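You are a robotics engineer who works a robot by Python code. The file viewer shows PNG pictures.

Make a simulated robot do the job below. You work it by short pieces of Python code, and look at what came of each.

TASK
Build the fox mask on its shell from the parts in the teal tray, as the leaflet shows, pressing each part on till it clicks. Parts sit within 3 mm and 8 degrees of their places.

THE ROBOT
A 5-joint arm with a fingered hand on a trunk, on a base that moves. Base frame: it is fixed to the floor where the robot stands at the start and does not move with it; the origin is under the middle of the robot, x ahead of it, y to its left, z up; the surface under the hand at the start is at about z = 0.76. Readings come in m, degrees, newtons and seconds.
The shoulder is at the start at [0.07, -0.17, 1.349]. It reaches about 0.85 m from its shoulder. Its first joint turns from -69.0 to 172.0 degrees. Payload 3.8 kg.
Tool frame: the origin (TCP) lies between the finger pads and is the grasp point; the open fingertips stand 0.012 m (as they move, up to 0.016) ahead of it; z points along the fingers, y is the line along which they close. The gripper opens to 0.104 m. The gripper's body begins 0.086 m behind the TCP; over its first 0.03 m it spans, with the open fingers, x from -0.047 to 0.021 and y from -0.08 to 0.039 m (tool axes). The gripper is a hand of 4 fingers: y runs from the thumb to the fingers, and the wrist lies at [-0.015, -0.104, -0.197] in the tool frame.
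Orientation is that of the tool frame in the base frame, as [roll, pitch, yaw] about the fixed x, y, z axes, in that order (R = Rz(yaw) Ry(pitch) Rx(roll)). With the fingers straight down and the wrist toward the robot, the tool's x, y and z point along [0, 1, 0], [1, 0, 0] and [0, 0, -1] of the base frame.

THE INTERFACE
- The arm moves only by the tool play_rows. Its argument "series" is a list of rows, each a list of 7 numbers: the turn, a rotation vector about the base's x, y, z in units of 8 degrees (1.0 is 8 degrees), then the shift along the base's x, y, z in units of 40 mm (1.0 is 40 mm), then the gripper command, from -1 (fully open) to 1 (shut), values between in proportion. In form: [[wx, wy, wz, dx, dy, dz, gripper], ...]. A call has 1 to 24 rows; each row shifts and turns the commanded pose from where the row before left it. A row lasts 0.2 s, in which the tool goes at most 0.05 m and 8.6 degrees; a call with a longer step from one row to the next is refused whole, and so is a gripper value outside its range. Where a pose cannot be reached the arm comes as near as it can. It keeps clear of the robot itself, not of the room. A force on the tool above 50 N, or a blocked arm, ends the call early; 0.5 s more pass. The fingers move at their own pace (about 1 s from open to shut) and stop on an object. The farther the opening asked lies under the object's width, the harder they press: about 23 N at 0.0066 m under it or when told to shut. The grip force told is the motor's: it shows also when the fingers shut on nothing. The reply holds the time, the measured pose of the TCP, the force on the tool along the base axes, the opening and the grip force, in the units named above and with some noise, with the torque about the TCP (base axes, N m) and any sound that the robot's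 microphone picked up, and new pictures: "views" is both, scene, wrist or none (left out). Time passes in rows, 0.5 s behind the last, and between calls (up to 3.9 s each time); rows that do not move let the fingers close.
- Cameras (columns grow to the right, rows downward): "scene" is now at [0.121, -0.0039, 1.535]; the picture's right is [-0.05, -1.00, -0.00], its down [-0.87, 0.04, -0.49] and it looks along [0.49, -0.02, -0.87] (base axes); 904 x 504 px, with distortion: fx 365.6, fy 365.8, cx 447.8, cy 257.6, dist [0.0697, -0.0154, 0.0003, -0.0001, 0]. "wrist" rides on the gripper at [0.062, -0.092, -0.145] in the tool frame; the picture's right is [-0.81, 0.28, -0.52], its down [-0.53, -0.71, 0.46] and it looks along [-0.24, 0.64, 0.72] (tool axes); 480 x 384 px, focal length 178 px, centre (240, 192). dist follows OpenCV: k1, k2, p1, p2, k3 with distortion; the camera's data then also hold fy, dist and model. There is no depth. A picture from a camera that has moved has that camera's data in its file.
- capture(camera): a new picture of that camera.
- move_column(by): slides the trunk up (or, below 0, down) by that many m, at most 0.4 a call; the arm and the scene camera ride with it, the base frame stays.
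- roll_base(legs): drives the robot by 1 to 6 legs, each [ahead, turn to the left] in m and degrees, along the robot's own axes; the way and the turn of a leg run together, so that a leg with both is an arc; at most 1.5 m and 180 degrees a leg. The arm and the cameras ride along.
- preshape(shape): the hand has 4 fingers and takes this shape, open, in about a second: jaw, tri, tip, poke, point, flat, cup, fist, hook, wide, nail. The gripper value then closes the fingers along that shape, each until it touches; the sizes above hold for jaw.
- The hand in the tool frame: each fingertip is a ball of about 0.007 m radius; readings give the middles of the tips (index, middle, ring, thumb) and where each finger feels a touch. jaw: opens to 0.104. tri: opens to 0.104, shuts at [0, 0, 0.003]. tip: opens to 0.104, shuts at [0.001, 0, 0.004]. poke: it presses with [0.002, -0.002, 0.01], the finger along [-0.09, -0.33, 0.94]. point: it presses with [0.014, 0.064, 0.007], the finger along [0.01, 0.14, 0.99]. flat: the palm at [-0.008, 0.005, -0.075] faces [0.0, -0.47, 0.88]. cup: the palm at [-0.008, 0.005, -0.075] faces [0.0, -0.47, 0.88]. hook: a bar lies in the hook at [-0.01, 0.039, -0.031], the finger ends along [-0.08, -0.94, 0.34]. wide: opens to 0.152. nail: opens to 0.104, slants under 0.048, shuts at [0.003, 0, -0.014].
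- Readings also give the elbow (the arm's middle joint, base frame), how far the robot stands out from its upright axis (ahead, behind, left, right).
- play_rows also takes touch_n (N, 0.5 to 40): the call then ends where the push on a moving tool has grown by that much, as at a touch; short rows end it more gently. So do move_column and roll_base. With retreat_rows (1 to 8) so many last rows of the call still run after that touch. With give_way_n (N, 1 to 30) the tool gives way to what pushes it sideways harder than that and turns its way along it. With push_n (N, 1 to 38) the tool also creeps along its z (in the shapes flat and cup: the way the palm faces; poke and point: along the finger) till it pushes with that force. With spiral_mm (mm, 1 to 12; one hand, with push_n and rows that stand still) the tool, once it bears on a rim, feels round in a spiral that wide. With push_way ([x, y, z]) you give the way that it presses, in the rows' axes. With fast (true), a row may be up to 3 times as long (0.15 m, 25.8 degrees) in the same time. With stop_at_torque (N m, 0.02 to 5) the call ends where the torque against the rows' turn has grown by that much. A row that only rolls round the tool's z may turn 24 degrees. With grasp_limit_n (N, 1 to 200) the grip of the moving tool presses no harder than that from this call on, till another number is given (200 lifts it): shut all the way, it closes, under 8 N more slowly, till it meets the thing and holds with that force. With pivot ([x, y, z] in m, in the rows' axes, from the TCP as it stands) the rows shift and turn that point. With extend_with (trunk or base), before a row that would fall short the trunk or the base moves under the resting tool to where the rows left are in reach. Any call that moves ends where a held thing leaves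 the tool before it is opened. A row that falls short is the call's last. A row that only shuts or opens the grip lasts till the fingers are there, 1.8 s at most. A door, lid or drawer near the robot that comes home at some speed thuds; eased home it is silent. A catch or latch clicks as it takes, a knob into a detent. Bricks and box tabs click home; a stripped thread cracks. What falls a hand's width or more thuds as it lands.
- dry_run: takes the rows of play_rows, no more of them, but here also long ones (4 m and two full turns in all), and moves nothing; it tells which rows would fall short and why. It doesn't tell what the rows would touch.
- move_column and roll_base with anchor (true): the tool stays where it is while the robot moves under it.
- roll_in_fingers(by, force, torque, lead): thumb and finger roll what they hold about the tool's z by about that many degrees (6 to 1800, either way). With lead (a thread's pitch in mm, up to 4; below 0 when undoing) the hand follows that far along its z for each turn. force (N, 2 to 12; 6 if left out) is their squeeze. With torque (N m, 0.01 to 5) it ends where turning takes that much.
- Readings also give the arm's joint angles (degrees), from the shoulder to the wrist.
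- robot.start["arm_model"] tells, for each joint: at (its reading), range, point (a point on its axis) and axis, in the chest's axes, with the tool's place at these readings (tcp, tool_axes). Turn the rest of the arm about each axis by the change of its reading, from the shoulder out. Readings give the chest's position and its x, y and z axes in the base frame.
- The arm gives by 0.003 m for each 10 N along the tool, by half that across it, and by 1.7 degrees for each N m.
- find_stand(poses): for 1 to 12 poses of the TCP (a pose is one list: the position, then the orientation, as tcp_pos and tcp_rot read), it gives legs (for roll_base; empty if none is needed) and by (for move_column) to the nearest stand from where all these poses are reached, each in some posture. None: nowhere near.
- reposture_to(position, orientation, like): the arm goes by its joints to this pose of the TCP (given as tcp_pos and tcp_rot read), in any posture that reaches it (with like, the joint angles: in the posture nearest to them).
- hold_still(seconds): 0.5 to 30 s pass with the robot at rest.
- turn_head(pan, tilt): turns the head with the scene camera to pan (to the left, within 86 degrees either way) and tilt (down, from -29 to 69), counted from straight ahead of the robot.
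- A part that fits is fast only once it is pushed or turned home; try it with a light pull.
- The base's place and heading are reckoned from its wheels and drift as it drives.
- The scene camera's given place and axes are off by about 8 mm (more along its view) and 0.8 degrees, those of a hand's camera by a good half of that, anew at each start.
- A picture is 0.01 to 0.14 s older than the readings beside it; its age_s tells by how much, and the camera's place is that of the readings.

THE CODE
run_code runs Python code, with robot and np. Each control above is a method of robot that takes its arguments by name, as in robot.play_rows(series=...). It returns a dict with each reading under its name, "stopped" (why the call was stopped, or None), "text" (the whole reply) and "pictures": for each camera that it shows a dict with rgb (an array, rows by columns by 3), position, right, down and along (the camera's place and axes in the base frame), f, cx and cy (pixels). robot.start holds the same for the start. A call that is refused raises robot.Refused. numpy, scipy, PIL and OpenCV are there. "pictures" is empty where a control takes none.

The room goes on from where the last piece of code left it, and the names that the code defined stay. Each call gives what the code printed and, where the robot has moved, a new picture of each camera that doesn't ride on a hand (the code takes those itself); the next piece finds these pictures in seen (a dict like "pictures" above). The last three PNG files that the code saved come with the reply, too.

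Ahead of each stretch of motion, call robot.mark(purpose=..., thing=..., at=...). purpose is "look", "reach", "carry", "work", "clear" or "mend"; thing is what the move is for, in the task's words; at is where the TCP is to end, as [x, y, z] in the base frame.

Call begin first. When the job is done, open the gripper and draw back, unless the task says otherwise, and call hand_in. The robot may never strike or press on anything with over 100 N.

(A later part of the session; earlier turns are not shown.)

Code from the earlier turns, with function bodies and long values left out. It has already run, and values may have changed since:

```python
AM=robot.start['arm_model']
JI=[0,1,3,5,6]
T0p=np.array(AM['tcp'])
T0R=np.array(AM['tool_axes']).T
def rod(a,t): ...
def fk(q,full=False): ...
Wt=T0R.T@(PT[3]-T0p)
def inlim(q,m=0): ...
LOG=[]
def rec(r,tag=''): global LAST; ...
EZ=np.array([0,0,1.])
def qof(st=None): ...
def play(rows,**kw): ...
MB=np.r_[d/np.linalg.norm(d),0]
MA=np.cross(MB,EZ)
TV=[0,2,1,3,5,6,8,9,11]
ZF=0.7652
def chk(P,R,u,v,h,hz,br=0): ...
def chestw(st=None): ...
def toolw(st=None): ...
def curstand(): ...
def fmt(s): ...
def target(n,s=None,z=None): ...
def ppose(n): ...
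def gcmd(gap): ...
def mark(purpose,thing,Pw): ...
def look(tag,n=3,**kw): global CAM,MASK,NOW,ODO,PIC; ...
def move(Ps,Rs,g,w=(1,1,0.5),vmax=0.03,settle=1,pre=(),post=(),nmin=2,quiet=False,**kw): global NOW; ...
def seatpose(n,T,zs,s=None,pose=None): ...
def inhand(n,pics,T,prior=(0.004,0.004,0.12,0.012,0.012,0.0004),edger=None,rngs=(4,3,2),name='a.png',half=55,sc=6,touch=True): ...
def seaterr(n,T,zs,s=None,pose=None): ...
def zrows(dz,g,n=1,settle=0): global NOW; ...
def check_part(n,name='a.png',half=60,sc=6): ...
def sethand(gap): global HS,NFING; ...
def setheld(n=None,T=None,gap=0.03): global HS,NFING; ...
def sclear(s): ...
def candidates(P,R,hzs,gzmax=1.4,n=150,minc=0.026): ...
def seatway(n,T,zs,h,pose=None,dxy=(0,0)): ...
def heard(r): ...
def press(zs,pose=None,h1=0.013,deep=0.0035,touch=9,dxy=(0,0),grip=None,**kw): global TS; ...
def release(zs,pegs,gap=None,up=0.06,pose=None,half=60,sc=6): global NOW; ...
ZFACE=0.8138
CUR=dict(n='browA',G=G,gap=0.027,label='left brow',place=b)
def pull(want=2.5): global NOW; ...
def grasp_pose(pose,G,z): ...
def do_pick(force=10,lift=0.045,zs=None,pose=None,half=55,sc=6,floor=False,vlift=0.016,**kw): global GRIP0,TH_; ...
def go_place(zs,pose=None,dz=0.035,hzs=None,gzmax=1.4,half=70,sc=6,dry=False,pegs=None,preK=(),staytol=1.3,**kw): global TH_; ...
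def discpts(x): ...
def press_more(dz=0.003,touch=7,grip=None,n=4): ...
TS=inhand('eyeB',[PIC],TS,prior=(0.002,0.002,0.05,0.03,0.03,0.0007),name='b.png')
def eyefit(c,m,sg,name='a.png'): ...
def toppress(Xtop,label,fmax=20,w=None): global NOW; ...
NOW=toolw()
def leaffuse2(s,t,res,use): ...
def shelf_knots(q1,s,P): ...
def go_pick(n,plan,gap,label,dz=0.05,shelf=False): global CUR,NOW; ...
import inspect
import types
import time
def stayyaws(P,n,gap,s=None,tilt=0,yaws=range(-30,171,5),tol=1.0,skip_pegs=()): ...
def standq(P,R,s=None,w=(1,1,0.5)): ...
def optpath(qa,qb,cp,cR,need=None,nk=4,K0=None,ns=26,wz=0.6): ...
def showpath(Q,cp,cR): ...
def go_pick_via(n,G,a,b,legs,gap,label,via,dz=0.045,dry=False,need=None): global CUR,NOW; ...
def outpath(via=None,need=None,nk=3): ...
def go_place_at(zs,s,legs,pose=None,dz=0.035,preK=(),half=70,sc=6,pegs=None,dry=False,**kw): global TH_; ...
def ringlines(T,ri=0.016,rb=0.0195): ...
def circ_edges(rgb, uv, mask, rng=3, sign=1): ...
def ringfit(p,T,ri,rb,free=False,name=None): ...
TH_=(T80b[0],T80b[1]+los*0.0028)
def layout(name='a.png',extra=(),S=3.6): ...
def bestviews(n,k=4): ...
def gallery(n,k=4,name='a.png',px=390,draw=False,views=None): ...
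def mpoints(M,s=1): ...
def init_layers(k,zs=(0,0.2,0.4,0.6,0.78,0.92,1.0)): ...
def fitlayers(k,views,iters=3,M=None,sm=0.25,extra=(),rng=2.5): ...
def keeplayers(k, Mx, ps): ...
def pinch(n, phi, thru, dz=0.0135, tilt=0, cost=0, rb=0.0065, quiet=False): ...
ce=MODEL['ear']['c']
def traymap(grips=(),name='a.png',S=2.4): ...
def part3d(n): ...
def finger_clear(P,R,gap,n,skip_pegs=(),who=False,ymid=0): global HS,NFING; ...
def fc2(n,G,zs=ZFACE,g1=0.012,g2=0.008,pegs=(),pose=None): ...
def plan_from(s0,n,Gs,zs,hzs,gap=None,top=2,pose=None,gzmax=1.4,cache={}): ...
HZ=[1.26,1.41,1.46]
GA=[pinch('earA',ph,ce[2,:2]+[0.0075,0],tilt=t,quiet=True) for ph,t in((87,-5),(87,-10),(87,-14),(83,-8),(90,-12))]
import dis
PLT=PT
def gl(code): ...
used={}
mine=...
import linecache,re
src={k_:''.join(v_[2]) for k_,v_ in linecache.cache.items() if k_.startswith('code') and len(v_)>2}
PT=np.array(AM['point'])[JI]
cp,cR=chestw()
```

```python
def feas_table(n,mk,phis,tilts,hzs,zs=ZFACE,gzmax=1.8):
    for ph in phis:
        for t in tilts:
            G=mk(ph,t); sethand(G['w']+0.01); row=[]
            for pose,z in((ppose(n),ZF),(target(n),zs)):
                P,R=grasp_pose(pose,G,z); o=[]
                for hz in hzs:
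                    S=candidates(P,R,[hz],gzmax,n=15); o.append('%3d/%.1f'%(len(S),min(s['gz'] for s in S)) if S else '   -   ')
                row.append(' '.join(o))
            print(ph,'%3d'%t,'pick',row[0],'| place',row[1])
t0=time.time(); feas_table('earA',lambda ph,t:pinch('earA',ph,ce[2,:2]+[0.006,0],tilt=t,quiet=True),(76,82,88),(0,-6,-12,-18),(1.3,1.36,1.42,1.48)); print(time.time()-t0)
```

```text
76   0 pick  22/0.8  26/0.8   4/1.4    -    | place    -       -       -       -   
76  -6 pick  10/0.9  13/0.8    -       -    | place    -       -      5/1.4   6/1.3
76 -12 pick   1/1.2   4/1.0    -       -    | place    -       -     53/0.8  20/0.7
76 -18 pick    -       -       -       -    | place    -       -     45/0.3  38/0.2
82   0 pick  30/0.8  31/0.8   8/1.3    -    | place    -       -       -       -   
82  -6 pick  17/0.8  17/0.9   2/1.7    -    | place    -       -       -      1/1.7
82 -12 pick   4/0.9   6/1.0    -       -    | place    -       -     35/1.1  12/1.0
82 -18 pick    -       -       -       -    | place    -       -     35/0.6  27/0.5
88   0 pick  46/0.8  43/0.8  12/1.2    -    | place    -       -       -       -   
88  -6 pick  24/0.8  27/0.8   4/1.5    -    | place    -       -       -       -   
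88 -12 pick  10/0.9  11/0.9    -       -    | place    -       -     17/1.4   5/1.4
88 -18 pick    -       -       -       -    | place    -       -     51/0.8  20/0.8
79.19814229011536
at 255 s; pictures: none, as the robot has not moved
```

```python
GA=[pinch('earA',ph,ce[2,:2]+[0.0075,0],tilt=t,quiet=True) for ph,t in((86,-12),(83,-11),(86,-14))]
PLA=plan_from(PLT[1][3],'earA',GA,ZFACE,[1.36,1.41,1.44],top=3)
for pl_ in PLA: fc2('earA',pinch('earA',pl_[1]['phi'],ce[2,:2]+[0.0075,0],tilt=pl_[1]['tilt']),g1=0.008,pegs=('earL1','earL2'))
print(PLT[1])
```

```text
earA 1.7 phi 86 tilt -14 
   pick  u 0.050 v 0.422 h 28 hz 1.36 gz 1.01 gxy 1.52 q [ 18.  30.  47. -96. 108.] [[0.01, -17.99], [0.06, -12.01]] 
   place u 0.050 v 0.410 h 79 hz 1.44 gz 1.08 gxy 1.40 q [-39.  50.  65.   2.  48.] [[-0.01, 51.0]]
earA 1.72 phi 83 tilt -11 
   pick  u 0.050 v 0.410 h 28 hz 1.36 gz 0.93 gxy 1.43 q [ 18.  29.  50. -97. 113.] [[-0.02, -17.99], [0.08, -12.01]] 
   place u 0.050 v 0.422 h 79 hz 1.44 gz 1.20 gxy 1.42 q [-40.  50.  64.   4.  52.] [[0.01, 51.0]]
earA 1.72 phi 86 tilt -12 
   pick  u 0.030 v 0.397 h 31 hz 1.36 gz 1.16 gxy 1.74 q [ 21.  31.  42. -93. 110.] [[0.04, -27.0]] 
   place u 0.050 v 0.423 h 79 hz 1.44 gz 1.26 gxy 1.43 q [-40.  50.  64.   5.  50.] [[0.04, 24.01], [-0.01, 23.99]]
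earA phi 86 width 70.5 contact angles [  4. -23.] centroid off the line -4.5
    earA 86 -14 pick 1.8 tongue 2  place 18.2 triL 5
earA phi 83 width 71.2 contact angles [  7. -22.] centroid off the line -2.9
    earA 83 -11 pick 1.1 tongue 2  place 17.7 triL 5
earA phi 86 width 70.5 contact angles [  4. -23.] centroid off the line -4.5
    earA 86 -12 pick 2.0 tongue 2  place 18.8 triL 5
(np.float64(1.9034216689922772), {'a': np.float64(-0.0075), 'b': np.float64(2.5691267680968966e-08), 'phi': -90, 'dz': 0.0135, 'tilt': 10, 'cost': 0.05, 'w': np.float64(0.04625398832697289)}, {'u': np.float64(0.029999999999999888), 'v': np.float64(0.386584472656251), 'h': np.float64(7.0), 'q': array([ 0.1257,  0.4633,  0.9448, -1.5856,  2.6264]), 'gz': np.float64(0.9725286087556935), 'gxy': np.float64(1.1034235569252722), 'hz': 1.41, 'eh': np.float64(-5.722430407179711)}, {'u': np.float64(0.009999999999999898), 'v': np.float64(0.3657348632812509), 'h': np.float64(58.0), 'q': array([ 0.3678,  0.4843,  0.7717, -1.6916,  2.6469]), 'gz': np.float64(0.958026282061204), 'gxy': np.float64(1.4736204514609592), 'hz': 1.41, 'eh': np.float64(-4.870966079495635)}, [[0.33907053627838746, -20.99], [0.023282022660571527, -53.94293048096857]], [[-0.029775158897923246, 51.0]])
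at 255 s; pictures: none, as the robot has not moved
```

```python
WROT=(1,1,0.5); CUR_SUPPORT=[]
go_pick('tri',PLT[1],0.059,'brown triangle',dz=0.045)
```

```text
carry q [  -3.   33.   86. -112.  146.] sweep 0.042 knots 1 1 len [30. 15.] legs [[0.34, -20.99], [0.02, -53.94]] | u 0.030 v 0.387 h 7 hz 1.41 gz 0.97 gxy 1.10 q [  7.  27.  54. -91. 150.]
column 0.15 
err mm [0.7 0.2 1.2] deg [-0.14 -0.01 -0.02] dq [ 0.3  0.2 -0.2 -0.3 -0.3] rows 8 
scene reg n 129 e 0.06 shift mm -0.2 2.6 deg 0.96 | stand u 0.030 v 0.382 h 7.5
residual at the target [-0.13  0.06  0.15]
err mm [-0.9  1.3 -0.7] deg [ 0.1  -0.18  0.32] dq [-0.5 -0.   0.6  0.1  0.1] rows 4 
reg 84 x [-0.74 -2.28 -0.15 -0.    0.    0.65] parts 5 leaf 0 pegs 0 res [0.38]
pose in this picture vs model mm,deg [ 0.09 -0.24 -0.41] err 0.53 90
at 265 s; pictures: scene, a.png
```

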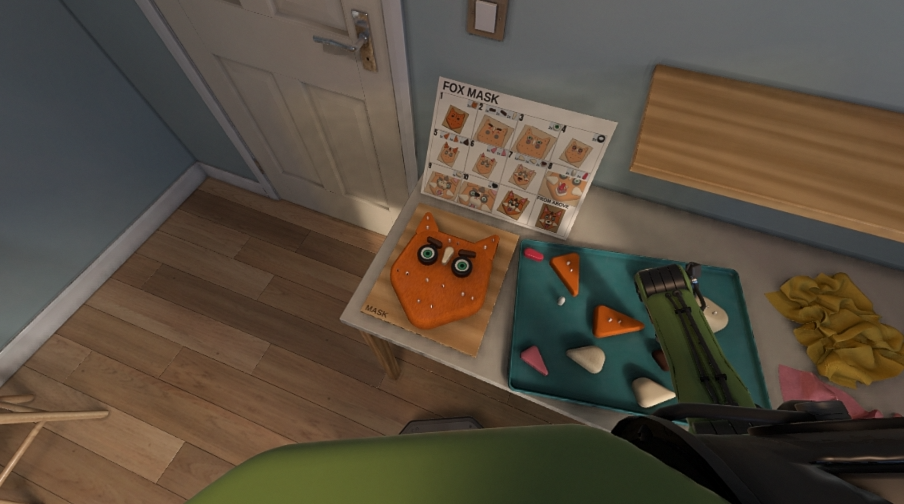

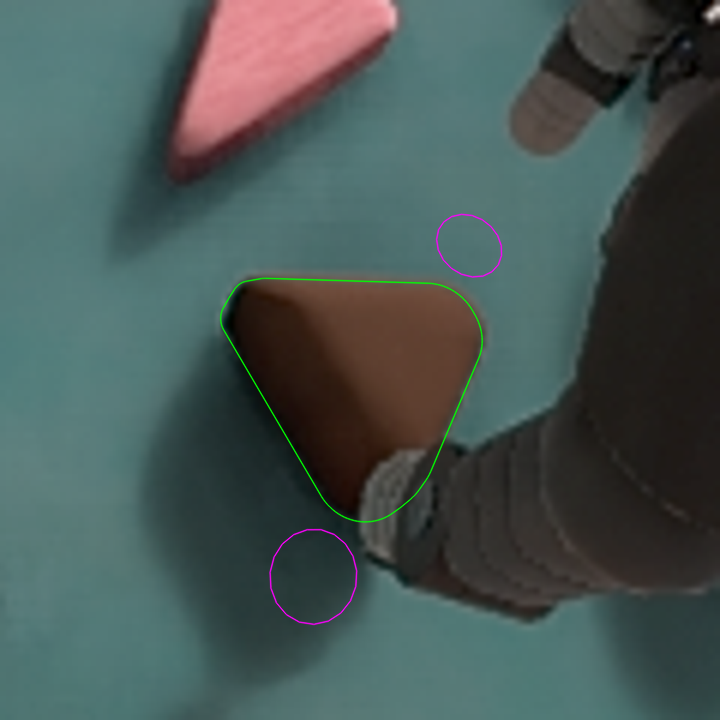

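```python
Mx,ps=fitlayers('tri',TV); keeplayers('tri',Mx,ps); check_part('tri')
gallery('tri',4,'b.png',draw=True);
```

```text
tri h 20.8 err 0.205 11 {'tri': [0.04, -0.01, -0.05]}
  z 0.0 [[23.4, 0.0, 3.5], [-9.1, 12.7, 10.1], [-9.1, -12.7, 10.1]]
  z 4.2 [[23.6, 0.0, 5.7], [-9.2, 12.8, 10.2], [-9.2, -12.8, 10.2]]
  z 8.3 [[24.1, 0.0, 4.9], [-9.4, 12.9, 10.1], [-9.4, -12.9, 10.1]]
  z 12.5 [[24.8, 0.0, 4.1], [-9.4, 12.6, 9.9], [-9.4, -12.6, 9.9]]
  z 16.2 [[22.9, 0.0, 4.1], [-8.2, 11.4, 9.7], [-8.2, -11.4, 9.7]]
  z 19.1 [[19.8, 0.0, 3.4], [-6.8, 9.2, 8.7], [-6.8, -9.2, 8.7]]
  z 20.8 [[16.8, 0.0, 2.7], [-6.0, 7.8, 7.5], [-6.0, -7.8, 7.5]]
gauge [0.09 0.  ] 0.0 [0.01 0.62]
pose in this picture vs model mm,deg [ 0.12 -0.15 -0.35] err 0.47 89
at 265 s; pictures: a.png, b.png
```

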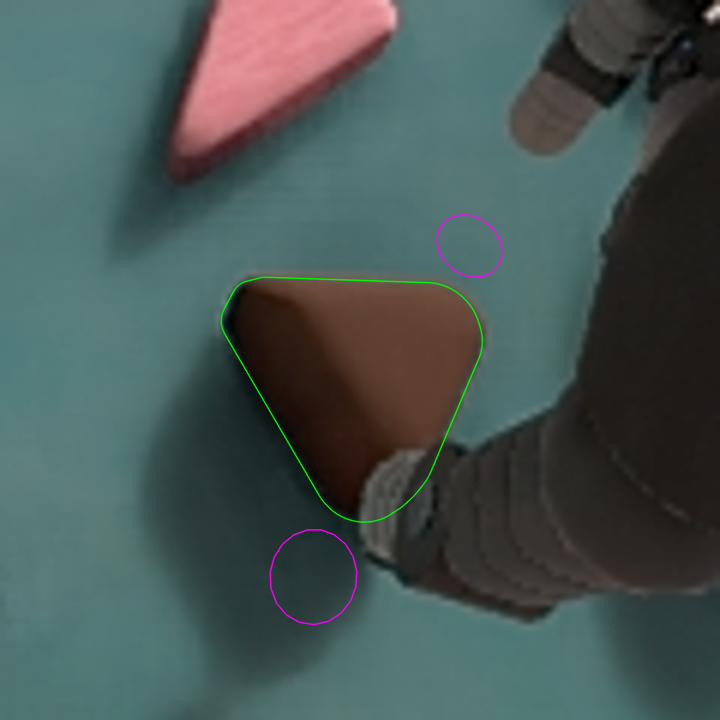

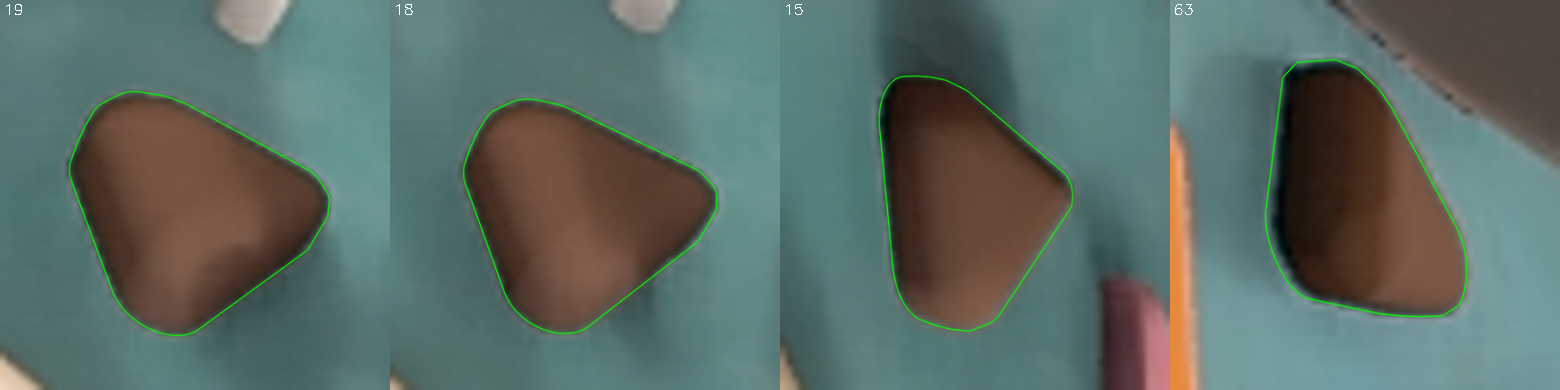

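```python
CUR['G']['dz']=0.0132; CUR['G']['a']=-0.008
do_pick(9,lift=0.045,zs=ZFACE,vlift=0.012,half=60,sc=5)
```

```text
move res [ 0.06 -0.03 -0.07] reading-plan mm [-1.5 -0.2 -2.6] F [-0.2, 0.9, -0.5] gap 0.0589 0.1 |  {"joints allow a turn about the tool's z of": [0.0, 0.0]}
grip 0.0388 9.1 [0.2, 0.1, 0.0] [[0.0006, 0.0217, 0.0039], None, None, [0.0009, -0.0237, 0.0032]] 
reg 85 x [-0.15  0.3   0.1   0.12  0.    1.34] parts 4 leaf 0 pegs 0 res [0.29]
tool above floor mm [12.7 10.8 13.2]
move res [-1.63  0.71  4.77] reading-plan mm [-1.5 -0.5 -1.7] F [0.0, 0.4, -0.3] gap 0.0404 8.7 |  {'touch': [[-0.0002, 0.0203, 0.0038], None, None, [0.0, -0.0243, 0.0028]], "joints allow a turn about the tool's z of": [0.0, 0.0]}
reg 86 x [-0.15 -0.22 -0.08  0.05 -0.04 -0.11] parts 4 leaf 0 pegs 0 res [0.33]
inhand d [-0.58 -1.49  0.08  0.12 -0.46 -0.14] sd [0.09 0.22 0.47 0.62 0.64 0.28] n [98, 128] res [0.18, 0.15] touch [-0.6 -0.5]
part in tool mm [ 7.5 -1.4 13.9]
at 271 s; pictures: scene, a.png
```

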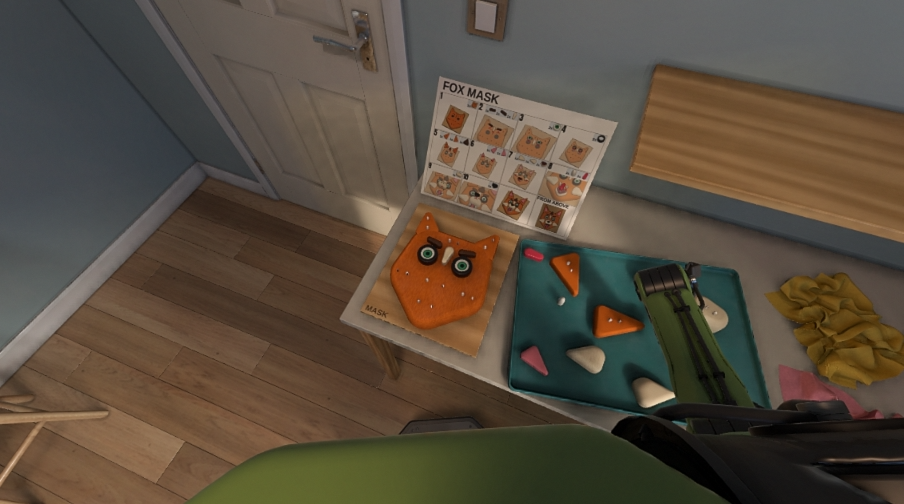

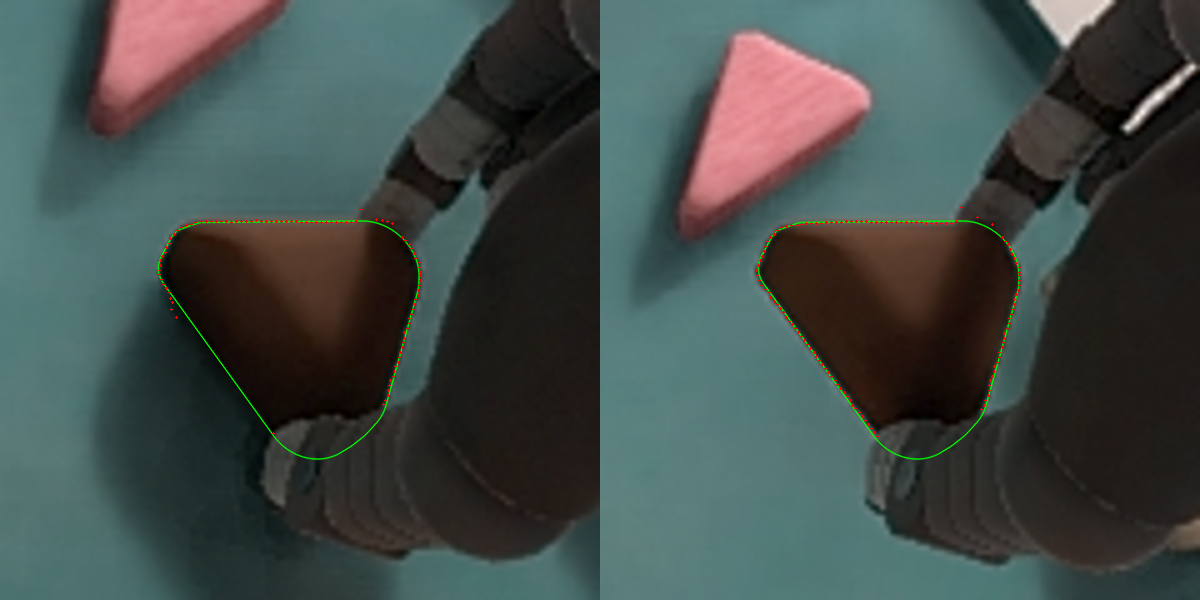

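```python
def turnonly(P,R,s0=None,hz=None,hs=np.arange(-20,131,0.25),minclear=0.024):
    # headings at the present spot from which the pose lies on the arm's five-joint set
    s0=s0 or curstand(); hz=hz or s0['hz']; q,e=chk(P,R,np.full(len(hs),s0['u']),np.full(len(hs),s0['v']),hs,hz); out=[]
    for i in np.nonzero((e[1:]*e[:-1]<0)&(np.abs(e[1:])<0.02))[0]:
        s=dict(s0,h=hs[i],hz=hz,q=q[i],gz=0,gxy=0)
        if inlim(q[i],5) and q[i][2]>0.35: s['gz']=abs(np.degrees(chk(P+[0,0,0.002],R,np.array(s['u']),np.array(s['v']),np.array(s['h']),hz)[1]-e[i])*5); s['cl']=sclear(s); out.append(s); print('turn only:',fmt(s),'clear',round(s['cl'],3))
    return out
setheld('tri',TH_,LAST['finger_gap']); P,R=seatpose('tri',TH_,ZFACE); SS_=turnonly(P,R)
TR=go_place(ZFACE,hzs=[round(curstand()['hz'],3)],dry=True)
```

```text
turn only: u 0.030 v 0.380 h 56 hz 1.41 gz 0.77 gxy 0.00 q [  16.   26.   54. -101.  154.] clear 0.038
carry q [   1.   32.   82. -112.  146.] sweep 0.037 knots 1 1 len [12. 25.] legs [[-0.03, 27.01], [0.0, 23.61]] | u 0.010 v 0.364 h 58 hz 1.41 gz 0.95 gxy 1.46 q [ 21.  28.  44. -97. 152.]
at 271 s; pictures: none, as the robot has not moved
```

```python
s0=curstand(); go_place_at(ZFACE,SS_[0],[[0,SS_[0]['h']-s0['h']]],dz=0.035)
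```

```text
residual seat [ 0.1   0.03 -0.11] hover [-1.   -0.33  2.84] [  12.   28.   65. -109.  151.]
carry q [  -1.   32.   85. -112.  146.] sweep 0.031 knots 1 1 len [14. 19.] legs [[0.0, 48.87]] | u 0.030 v 0.380 h 56 hz 1.41 gz 0.00 gxy 0.00 q [  16.   26.   54. -101.  154.]
first leg {'table': 0.029, 'shell': 0.29, 'parts': 0.043, 'shelf': 0.073, 'leaf': 0.274, 'wall': 0.327}
err mm [-0.5 -0.3 -0.2] deg [ 0.03 -0.24  0.09] dq [-0.3 -0.   0.5  0.   0.3] rows 4 
scene reg n 85 e 0.06 shift mm -2.1 0.6 deg -0.64 | stand u 0.028 v 0.381 h 57.0
residual at the target [-0.57 -0.18  0.58]
err mm [-0.3 -0.8 -0. ] deg [-0.2   0.19  0.13] dq [-0.2 -0.   0.3 -0.1 -0.1] rows 4 
reg 88 x [ 0.69 -0.88  0.16  0.15  0.02  1.25] parts 0 leaf 62 pegs 6 res [0.09, 0.21]
inhand d [-0.43  0.11  0.61 -0.42 -0.19 -0.05] sd [0.1  0.23 0.46 0.63 0.64 0.32] n [99] res [0.16] touch [-0.6 -0.5]
seat error mm (up,left,z) [ 1.26 -1.32 36.18] deg (about up,left,z) [-1.  -0.5  5. ]
at 276 s; pictures: scene, a.png, b.png
```

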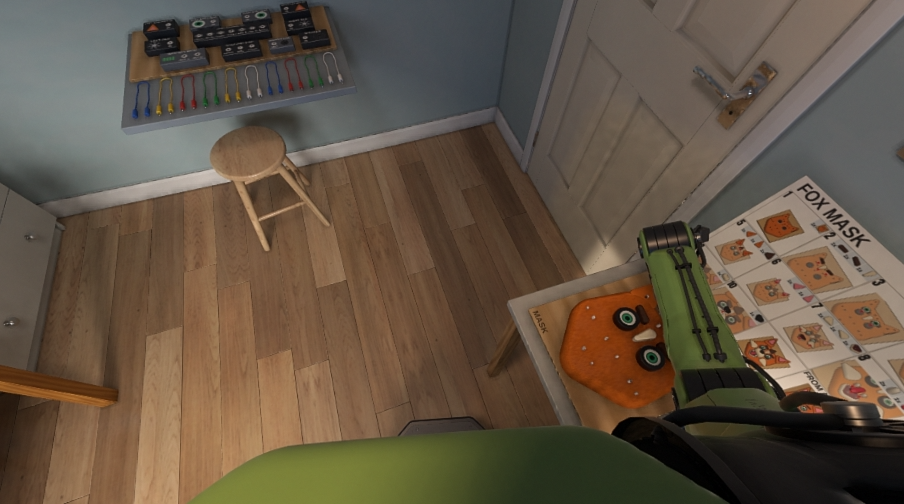

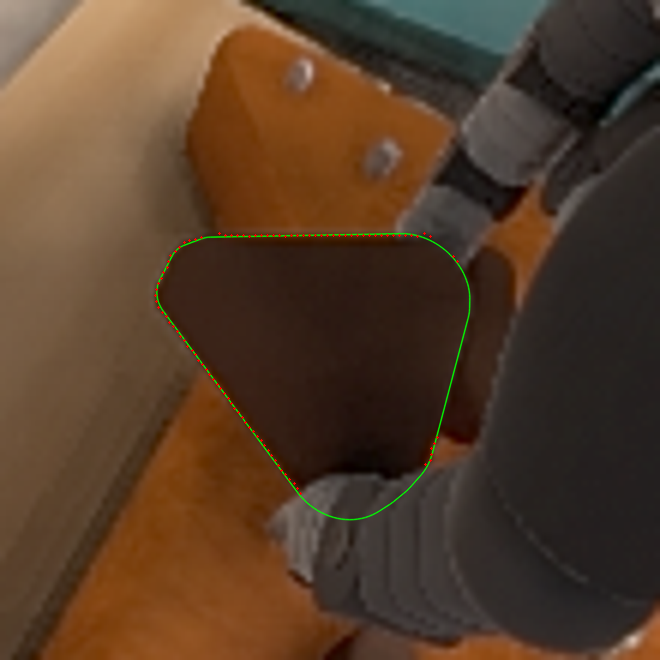

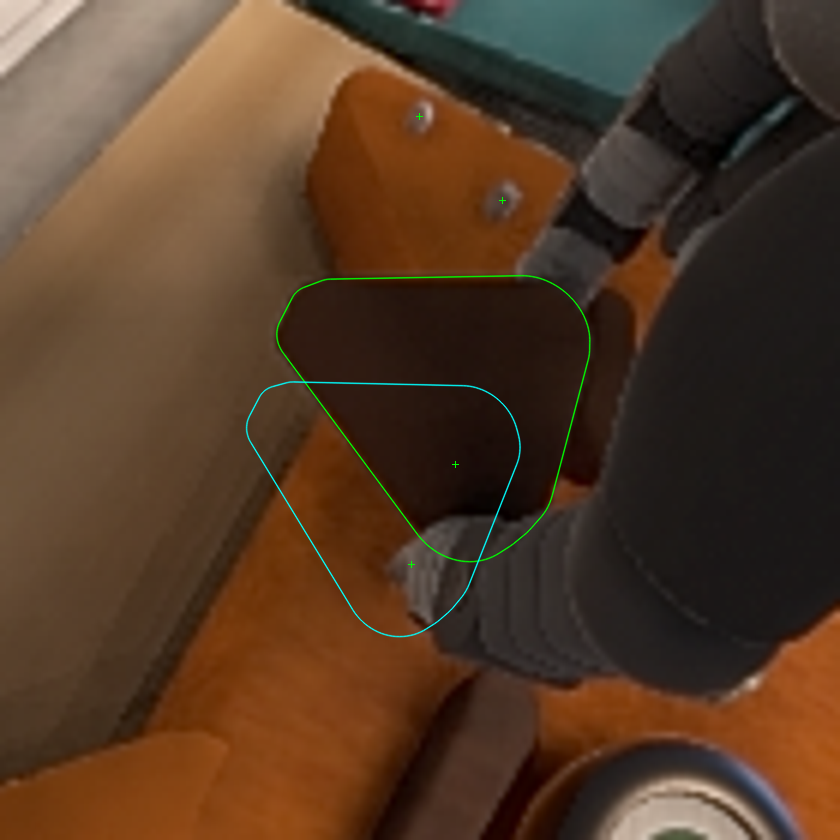

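```python
sn=press(ZFACE,name='b.png',half=60,sc=6); print(sn)
if sn and pull(): release(ZFACE,{'triL','triR'},gap=0.053)
```

```text
move res [ 0.05  0.01 -0.05] reading-plan mm [ 0.2  1.8 -0.4] F [-3.0, -1.0, 7.5] gap 0.0409 9.0 |  {'touch': [[0.0, 0.0226, 0.0041], None, None, [-0.0015, -0.0258, 0.006]], "joints allow a turn about the tool's z of": [0.0, 0.0], 'heard': 'snap'}
reg 89 x [-0.36 -0.21  0.04  0.17  0.06  0.33] parts 0 leaf 45 pegs 5 res [0.1, 0.19]
inhand d [ 0.11  0.54 -0.64  0.17 -0.06  0.59] sd [0.12 0.3  0.85 1.36 1.5  0.42] n [80] res [0.15] touch [0.4 2.1]
seat error mm (up,left,z) [-0.89  0.01 -0.08] deg (about up,left,z) [-0.  0. -1.]
True
pull 6.7 mm F [-1.32, 0.88, -3.18] pop 
open 0.0531 [-1.1, -0.3, -0.6] None 
move res [-1.82 -0.57  4.87] reading-plan mm [-0.  -0.7 -0.8] F [-0.8, 0.3, 0.5] gap 0.0533 0.0 |  {"joints allow a turn about the tool's z of": [0.0, 0.0]}
reg 90 x [ 0.21 -0.1  -0.15  0.15  0.06  0.54] parts 0 leaf 75 pegs 9 res [0.07, 0.14]
tri seated off by (up,left) mm [-0.91 -0.33] deg 0.5 edges 82
at 283 s; pictures: scene, b.png, a.png
```

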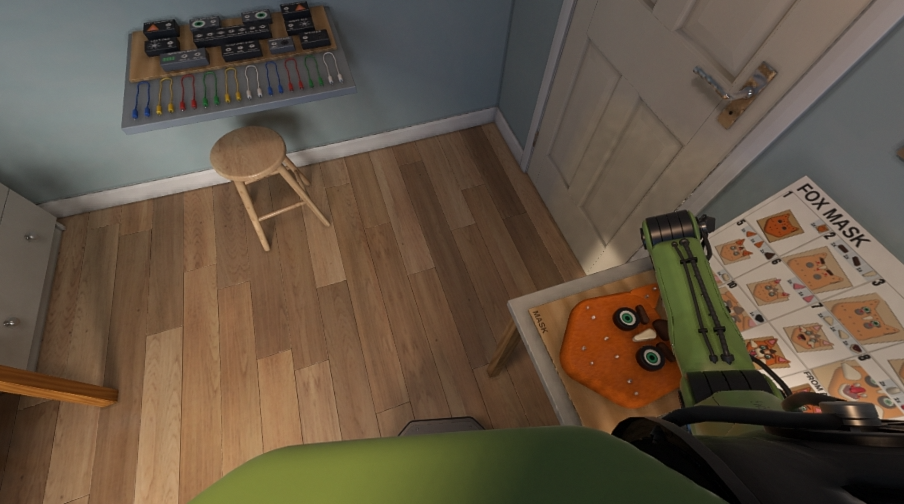

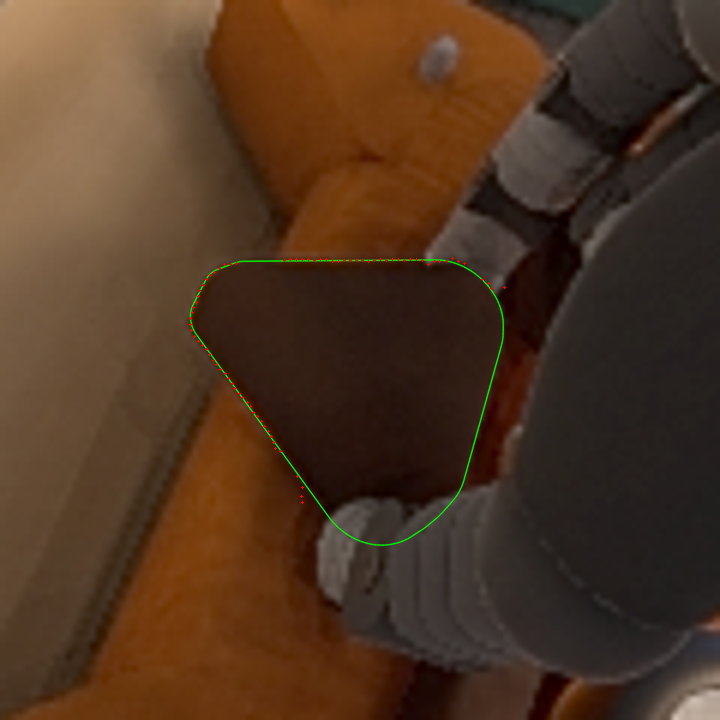

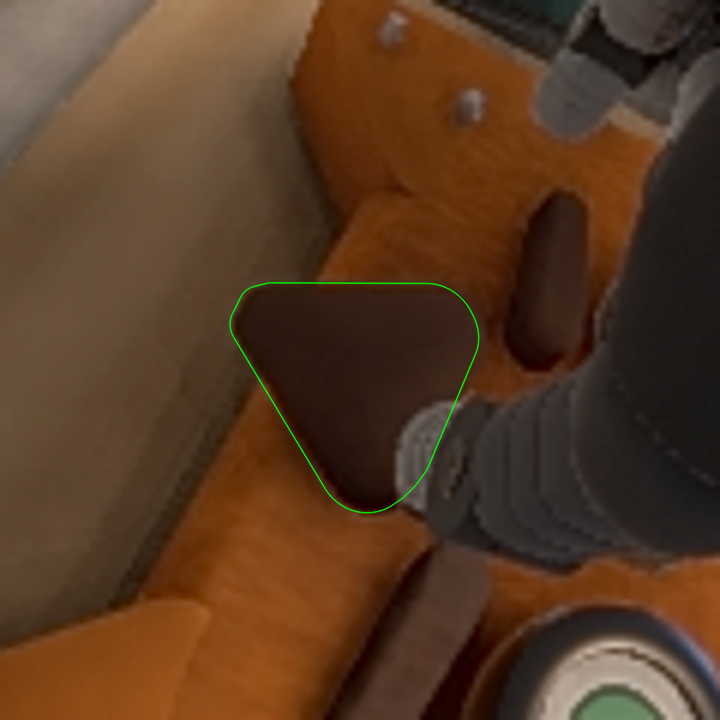

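```python
for r_ in LOG[-5:]:
    t_=r_['text'] if isinstance(r_,dict) and 'text' in r_ else str(r_)
    print([l for l in t_.splitlines() if l.split(':')[0] in('time_s','tcp_pos','ft_force','torque','finger_gap','heard','mean force','touch') or 'stop' in l or 'heard' in l or 'mean' in l]); print()
print([ (r_.get('time_s'),r_.get('heard'),r_.get('mean force',r_.get('ft_force'))) for r_ in LOG if isinstance(r_,dict) and (r_.get('heard') or (r_.get('mean force') and r_['mean force'][2]<-1.3))])
```

```text
['time_s: 276.0', 'tcp_pos: [0.745, 0.3648, 0.8609]', 'ft_force: [0.0, 1.0, 0.1]', 'torque: [0.04, 0.01, 0.0]', 'finger_gap: 0.0404', 'touch: [[-0.0008, 0.021, 0.0034], -, -, [0.0002, -0.0239, 0.0031]]']

['time_s: 278.8', 'tcp_pos: [0.7446, 0.3684, 0.8222]', 'ft_force: [-3.0, -1.0, 7.5]', 'torque: [0.13, 0.0, 0.03]', 'finger_gap: 0.0409', 'touch: [[0.0, 0.0226, 0.0041], -, -, [-0.0015, -0.0258, 0.006]]', 'heard: snap']

['time_s: 280.0', 'tcp_pos: [0.7434, 0.3673, 0.8283]', 'ft_force: [0.3, 0.4, -1.2]', 'mean force: [-1.32, 0.88, -3.18]', 'torque: [0.03, -0.01, 0.04]', 'finger_gap: 0.0401', 'touch: [[0.0001, 0.0219, 0.0039], -, -, [0.0012, -0.0243, 0.0035]]', 'heard: pop']

['time_s: 281.3', 'tcp_pos: [0.7438, 0.367, 0.8286]', 'ft_force: [-1.1, -0.3, -0.6]', 'mean force: [-0.31, 0.16, 0.05]', 'torque: [0.0, 0.0, 0.01]', 'finger_gap: 0.0531']

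['time_s: 282.8', 'tcp_pos: [0.7442, 0.3671, 0.8875]', 'ft_force: [-0.8, 0.3, 0.5]', 'torque: [0.01, -0.01, -0.01]', 'finger_gap: 0.0533']

[(61.2, 'snap', [0.9, -2.1, 3.5]), (62.3, None, [1.67, -1.59, -2.36]), (94.3, 'snap', [1.2, 1.8, 5.0]), (96.7, None, [-0.88, 2.21, -3.35]), (123.1, 'snap', [0.7, 0.2, 4.3]), (124.2, None, [1.31, 3.11, -1.54]), (224.8, 'snap', [0.5, 0.0, 3.5]), (226.0, None, [1.34, 2.46, -1.55]), (250.5, 'snap', [1.1, 1.0, 5.7]), (251.8, None, [0.9, 1.06, -3.13]), (278.8, 'snap', [-3.0, -1.0, 7.5]), (280.0, 'pop', [-1.32, 0.88, -3.18])]
at 283 s; pictures: none, as the robot has not moved
```

```python
def pull(want=2.0,k0=2600):
    # unload first, learn the stiffness from that, then pull only lightly
    f0=LAST.get('mean force',LAST['ft_force'])[2]; dz=max(f0+0.8,1.5)/k0
    r=play(zrows(dz,1.0,2,3)); f1=r['mean force'][2]; k=np.clip((f0-f1)/dz,1300,3000); print('unload %.1f mm F'%(dz*1e3),r['mean force'],'k %.0f'%k,heard(r))
    for it in range(2):
        if f1<-want+0.45 or 'pop' in heard(r): break
        dz=min((f1+want)/k,0.003); r=play(zrows(dz,1.0,1,3)); f1=r['mean force'][2]; print('pull %.1f mm F'%(dz*1e3),r['mean force'],heard(r))
    return f1<-want+0.6 and 'pop' not in heard(r)
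n='tri'; x_,y_,th_=target(n); POSE=(*(np.array([x_,y_])-0.0009*MA[:2]-0.0001*MB[:2]),th_)
P,R=seatway(n,TS,ZFACE,0.0,POSE); mark('mend','brown triangle',P)
r=move([P+[0,0,0.028],P],[R,R],gcmd(0.053),vmax=0.008,settle=0,touch_n=3); assert not r['stopped']
r=play([[0]*6+[1.0]]*2,grasp_limit_n=9); print(r['finger_gap'],r['ft_force'],r.get('touch'),heard(r))
look('tri_regrip',3,parts=False); p1=PIC; print(NOW[0][2]-ZFACE)
T0_=(NOW[1].T@rod(EZ,POSE[2]),NOW[1].T@(np.array([POSE[0],POSE[1],ZFACE])-NOW[0]))
r=move([NOW[0]+[0,0,0.014]],[NOW[1]],1.0,vmax=0.004,settle=1); look('tri_relift',4,parts=False)
TH_=inhand(n,[p1,PIC],T0_,half=60,sc=5); seaterr(n,TH_,ZFACE,pose=POSE)
```

```text
move res [ 0.01  0.   -0.01] reading-plan mm [ 0.5  0.3 -1.3] F [0.5, 0.0, -0.6] gap 0.0533 0.1 |  {"joints allow a turn about the tool's z of": [0.0, 0.0]}
0.0412 [1.0, 0.1, 0.2] [[0.0004, 0.022, 0.0041], None, None, [0.0001, -0.0236, 0.0034]] 
reg 91 x [-0.74 -0.01  0.04  0.15  0.09  0.83] parts 0 leaf 46 pegs 5 res [0.07, 0.13]
0.012671691165097254
move res [-0.61 -0.2   0.66] reading-plan mm [-0.3  0.4 -2.1] F [1.4, -0.4, -0.5] gap 0.0407 8.9 |  {'touch': [[-0.0005, 0.0218, 0.0041], None, None, [0.0, -0.0244, 0.003]], "joints allow a turn about the tool's z of": [0.0, 0.0]}
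reg 92 x [0.86 0.21 0.01 0.15 0.09 0.94] parts 0 leaf 51 pegs 6 res [0.07, 0.13]
inhand d [-0.11  0.53  1.82  0.01 -0.02  0.32] sd [0.11 0.26 0.59 0.66 0.66 0.33] n [75, 84] res [0.19, 0.22] touch [-0.2  0.1]
seat error mm (up,left,z) [-0.07 -0.08 13.69] deg (about up,left,z) [-0.4 -0.4  2.5]
at 289 s; pictures: scene, a.png
```

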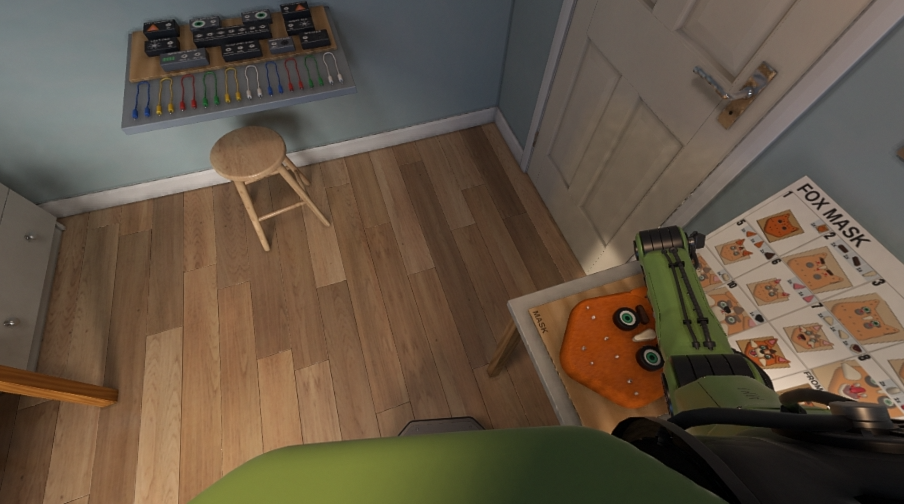

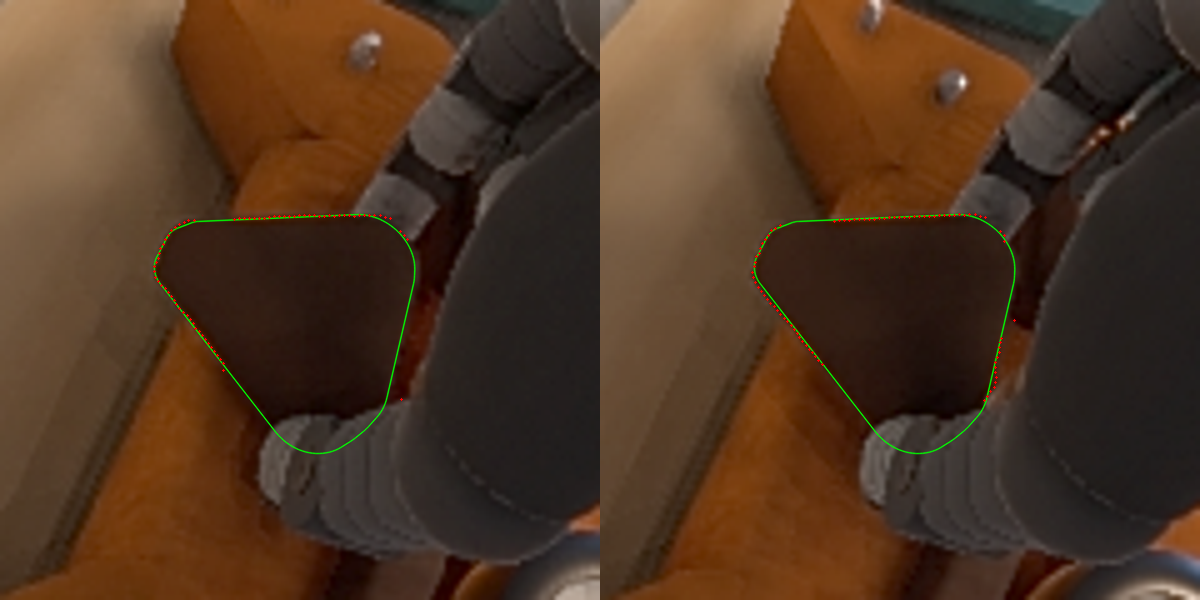

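```python
sn=press(ZFACE,pose=POSE,h1=0.009,deep=0.004,touch=10,name='b.png',half=60,sc=6); print(sn)
```

```text
move res [-0.14 -0.04  0.15] reading-plan mm [-0.3  2.3  2.2] F [-1.5, -2.7, 5.2] gap 0.0402 9.8 | stopped in row 8: the force on the tool changed by as much as was asked; the commanded pose now lies on the row's line, as far along as the tool got {'touch': [[-0.0002, 0.0232, 0.0043], None, None, [-0.0022, -0.0247, 0.0065]], "joints allow a turn about the tool's z of": [0.0, 0.0], 'stopped in row 8': "the force on the tool changed by as much as was asked; the commanded pose now lies on the row's line, as far along as the tool got"}
reg 93 x [-0.12 -1.37  0.03  0.13  0.13  1.62] parts 0 leaf 46 pegs 5 res [0.07, 0.26]
inhand d [-0.07  1.15 -0.76 -0.21 -0.2   0.73] sd [0.12 0.3  0.85 1.37 1.47 0.42] n [81] res [0.15] touch [-0.1  2. ]
seat error mm (up,left,z) [0.44 0.33 0.29] deg (about up,left,z) [ 0.2  0.1 -0.8]
False
at 291 s; pictures: scene, b.png
```

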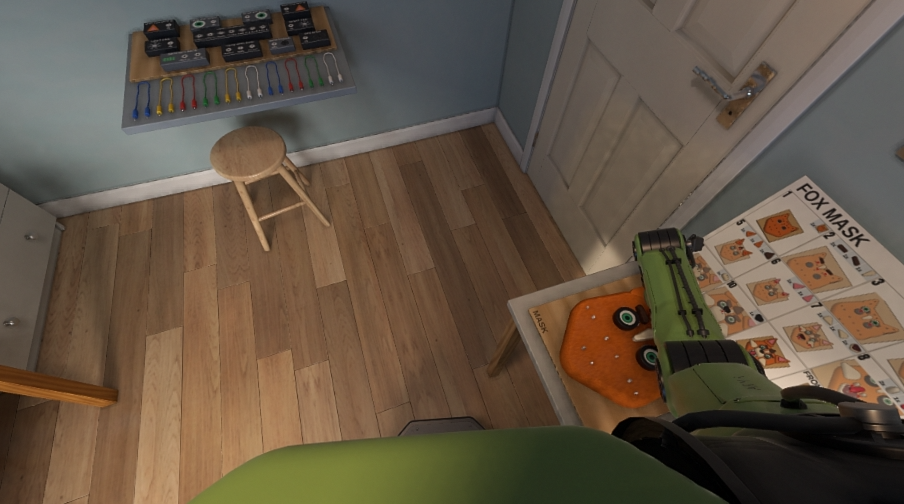

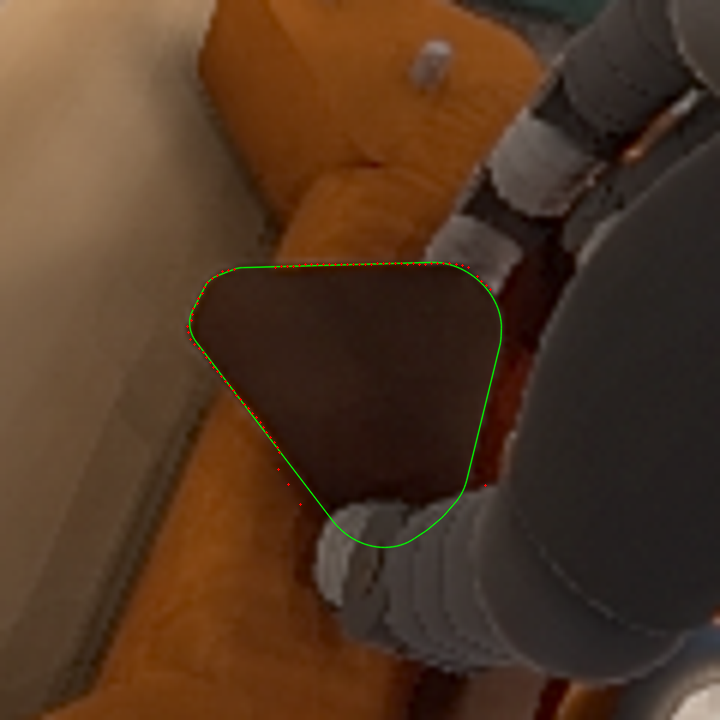

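```python
mark('mend','brown triangle',NOW[0])
z0=NOW[0][2]; print(z0-ZFACE)
r=play(zrows(0.0018,1.0,1,0)+[[0]*6+[gcmd(0.051)]]); look('tri_open',3,parts=False); print(r['ft_force'],NOW[0][2]-ZFACE)
P,R=seatway('tri',TS,ZFACE,0,POSE); P=np.r_[P[:2],ZFACE+0.016]
r=move([P],[R],gcmd(0.051),vmax=0.004,settle=0,post=[1.0,1.0],grasp_limit_n=11); look('tri_regrip2',3,parts=False); print(NOW[0][2]-ZFACE)
TH_=(NOW[1].T@rod(EZ,POSE[2]),NOW[1].T@(np.array([POSE[0],POSE[1],ZFACE])-NOW[0])); TH_=inhand('tri',[PIC],TH_,half=60,sc=6); seaterr('tri',TH_,ZFACE,pose=POSE)
```

```text
0.011918275024045966
reg 94 x [-0.81  1.28  0.02  0.13  0.12  1.36] parts 0 leaf 46 pegs 5 res [0.07, 0.16]
[-0.6, 0.3, 1.2] 0.012100604824594963
move res [-0.02 -0.01  0.03] reading-plan mm [-1.4  0.6 -1.9] F [-0.7, -1.0, 0.4] gap 0.0404 10.9 |  {'mean force': [-0.37, -0.8, -0.11], 'touch': [[-0.0001, 0.0235, 0.0057], None, None, [-0.0002, -0.0226, 0.0041]], "joints allow a turn about the tool's z of": [0.0, 0.0]}
reg 95 x [ 1.27  0.4  -0.08  0.05 -0.02  0.79] parts 0 leaf 48 pegs 5 res [0.06, 0.14]
0.016375262743953622
inhand d [-0.17  0.35  0.92  0.13 -0.16  0.17] sd [0.14 0.28 0.64 0.65 0.68 0.36] n [71] res [0.1] touch [-0.1  0.3]
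seat error mm (up,left,z) [ 0.13 -0.25  0.15] deg (about up,left,z) [-0.1  0.2  0.9]
at 295 s; pictures: scene, a.png
```

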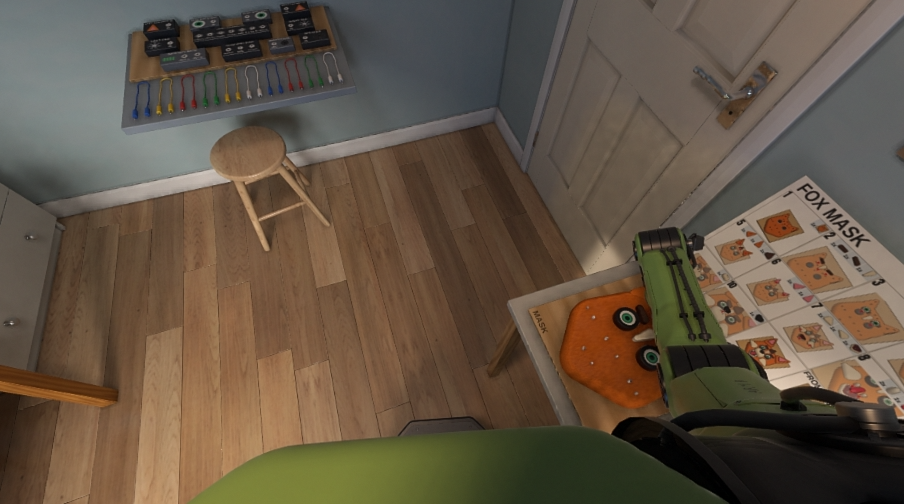

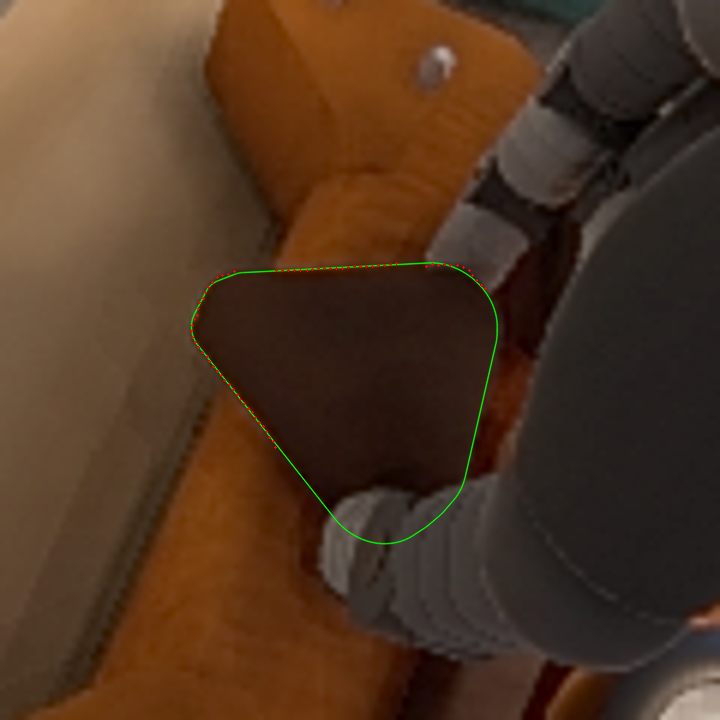

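```python
mark('work','brown triangle',NOW[0]-[0,0,0.001])
sn=press_more(0.004,touch=10,n=4); print(sn)
```

```text
more [-0.84, -0.83, 4.12] 0.0404 [[-0.0001, 0.0222, 0.0042], None, None, [0.0004, -0.023, 0.0031]] heard: snap 
True
at 296 s; pictures: scene
```

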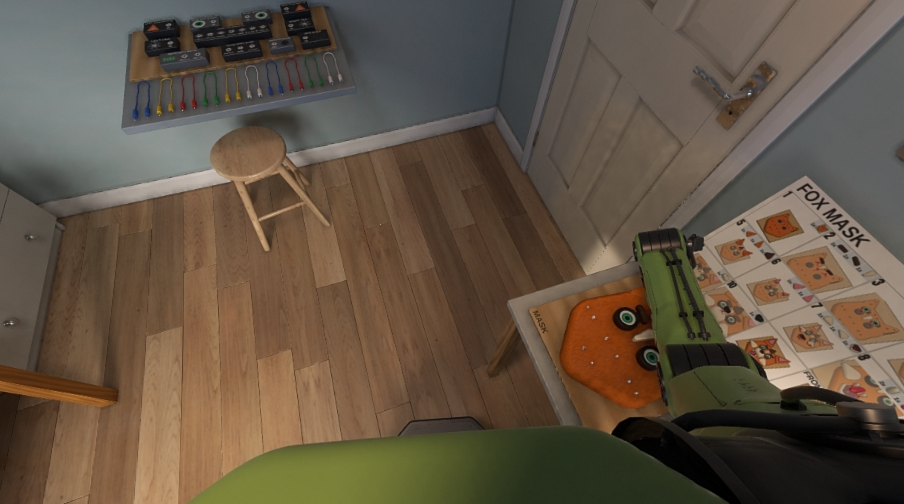

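```python
ok=pull(2.0); print(ok)
if ok: release(ZFACE,{'triL','triR'},gap=0.052,pose=POSE)
```

```text
unload 1.9 mm F [-0.29, -0.8, 1.73] k 1300 
pull 2.9 mm F [-0.4, -0.38, -0.09] 
pull 1.5 mm F [-0.49, -0.51, -0.19] 
False
at 300 s; pictures: scene
```

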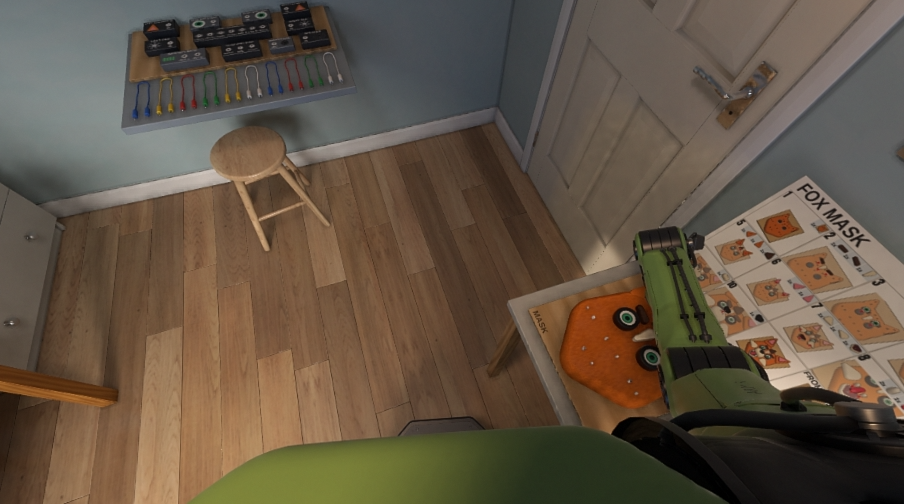

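```python
look('tri_pull',5,parts=False); print(NOW[0][2]-ZFACE)
T_=inhand('tri',[PIC],TH_,prior=(0.001,0.001,0.04,0.03,0.03,0.003),half=60,sc=6); seaterr('tri',T_,ZFACE,pose=POSE)
for r_ in LOG[-6:]: print(r_['time_s'],r_['tcp_pos'],r_.get('mean force'),r_['ft_force'],r_.get('touch'),r_['fingertips'][0],r_['fingertips'][3],r_.get('heard'))
```

```text
reg 96 x [-0.26  0.05  0.    0.1   0.07  1.66] parts 0 leaf 48 pegs 5 res [0.07, 0.11]
0.018885405433289093
inhand d [-0.15 -1.64 -1.28  0.23 -0.2  -1.87] sd [0.19 0.39 0.79 1.41 1.44 0.71] n [82] res [0.12] touch [-1.7 -1.9]
seat error mm (up,left,z) [0.01 0.76 0.78] deg (about up,left,z) [-0.5  0.2 -0.3]
292.7 [0.7442, 0.3698, 0.8245] None [-0.6, 0.3, 1.2] [None, None, None, [-0.0053, -0.0363, 0.0107]] [-0.0007, 0.0323, 0.0046] [-0.0001, -0.0342, 0.0031] None
294.8 [0.7444, 0.3688, 0.8279] [-0.37, -0.8, -0.11] [-0.7, -1.0, 0.4] [[-0.0001, 0.0235, 0.0057], None, None, [-0.0002, -0.0226, 0.0041]] [-0.0003, 0.0268, 0.0034] [0.0006, -0.0271, 0.0025] None
296.2 [0.7448, 0.3683, 0.8272] [-0.84, -0.83, 4.12] [-0.4, -0.4, 4.0] [[-0.0001, 0.0222, 0.0042], None, None, [0.0004, -0.023, 0.0031]] [-0.0003, 0.0268, 0.0034] [0.0006, -0.0271, 0.0025] snap
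297.3 [0.7447, 0.3683, 0.8277] [-0.29, -0.8, 1.73] [0.2, -1.5, 1.5] [[0.0005, 0.0228, 0.0038], None, None, [-0.0001, -0.0226, 0.004]] [-0.0003, 0.0268, 0.0034] [0.0006, -0.0271, 0.0025] None
299.0 [0.7445, 0.3683, 0.8301] [-0.4, -0.38, -0.09] [0.6, -0.9, 0.3] [[-0.0011, 0.0223, 0.0056], None, None, [0.0002, -0.0216, 0.0059]] [-0.0003, 0.0268, 0.004] [0.0013, -0.0273, 0.0035] None
299.9 [0.7449, 0.3687, 0.8318] [-0.49, -0.51, -0.19] [-0.2, -0.6, -0.1] [[0.0002, 0.0202, 0.006], None, None, [0.0, -0.0221, 0.0063]] [-0.0003, 0.0268, 0.004] [0.0013, -0.0273, 0.0035] None
at 300 s; pictures: a.png
```

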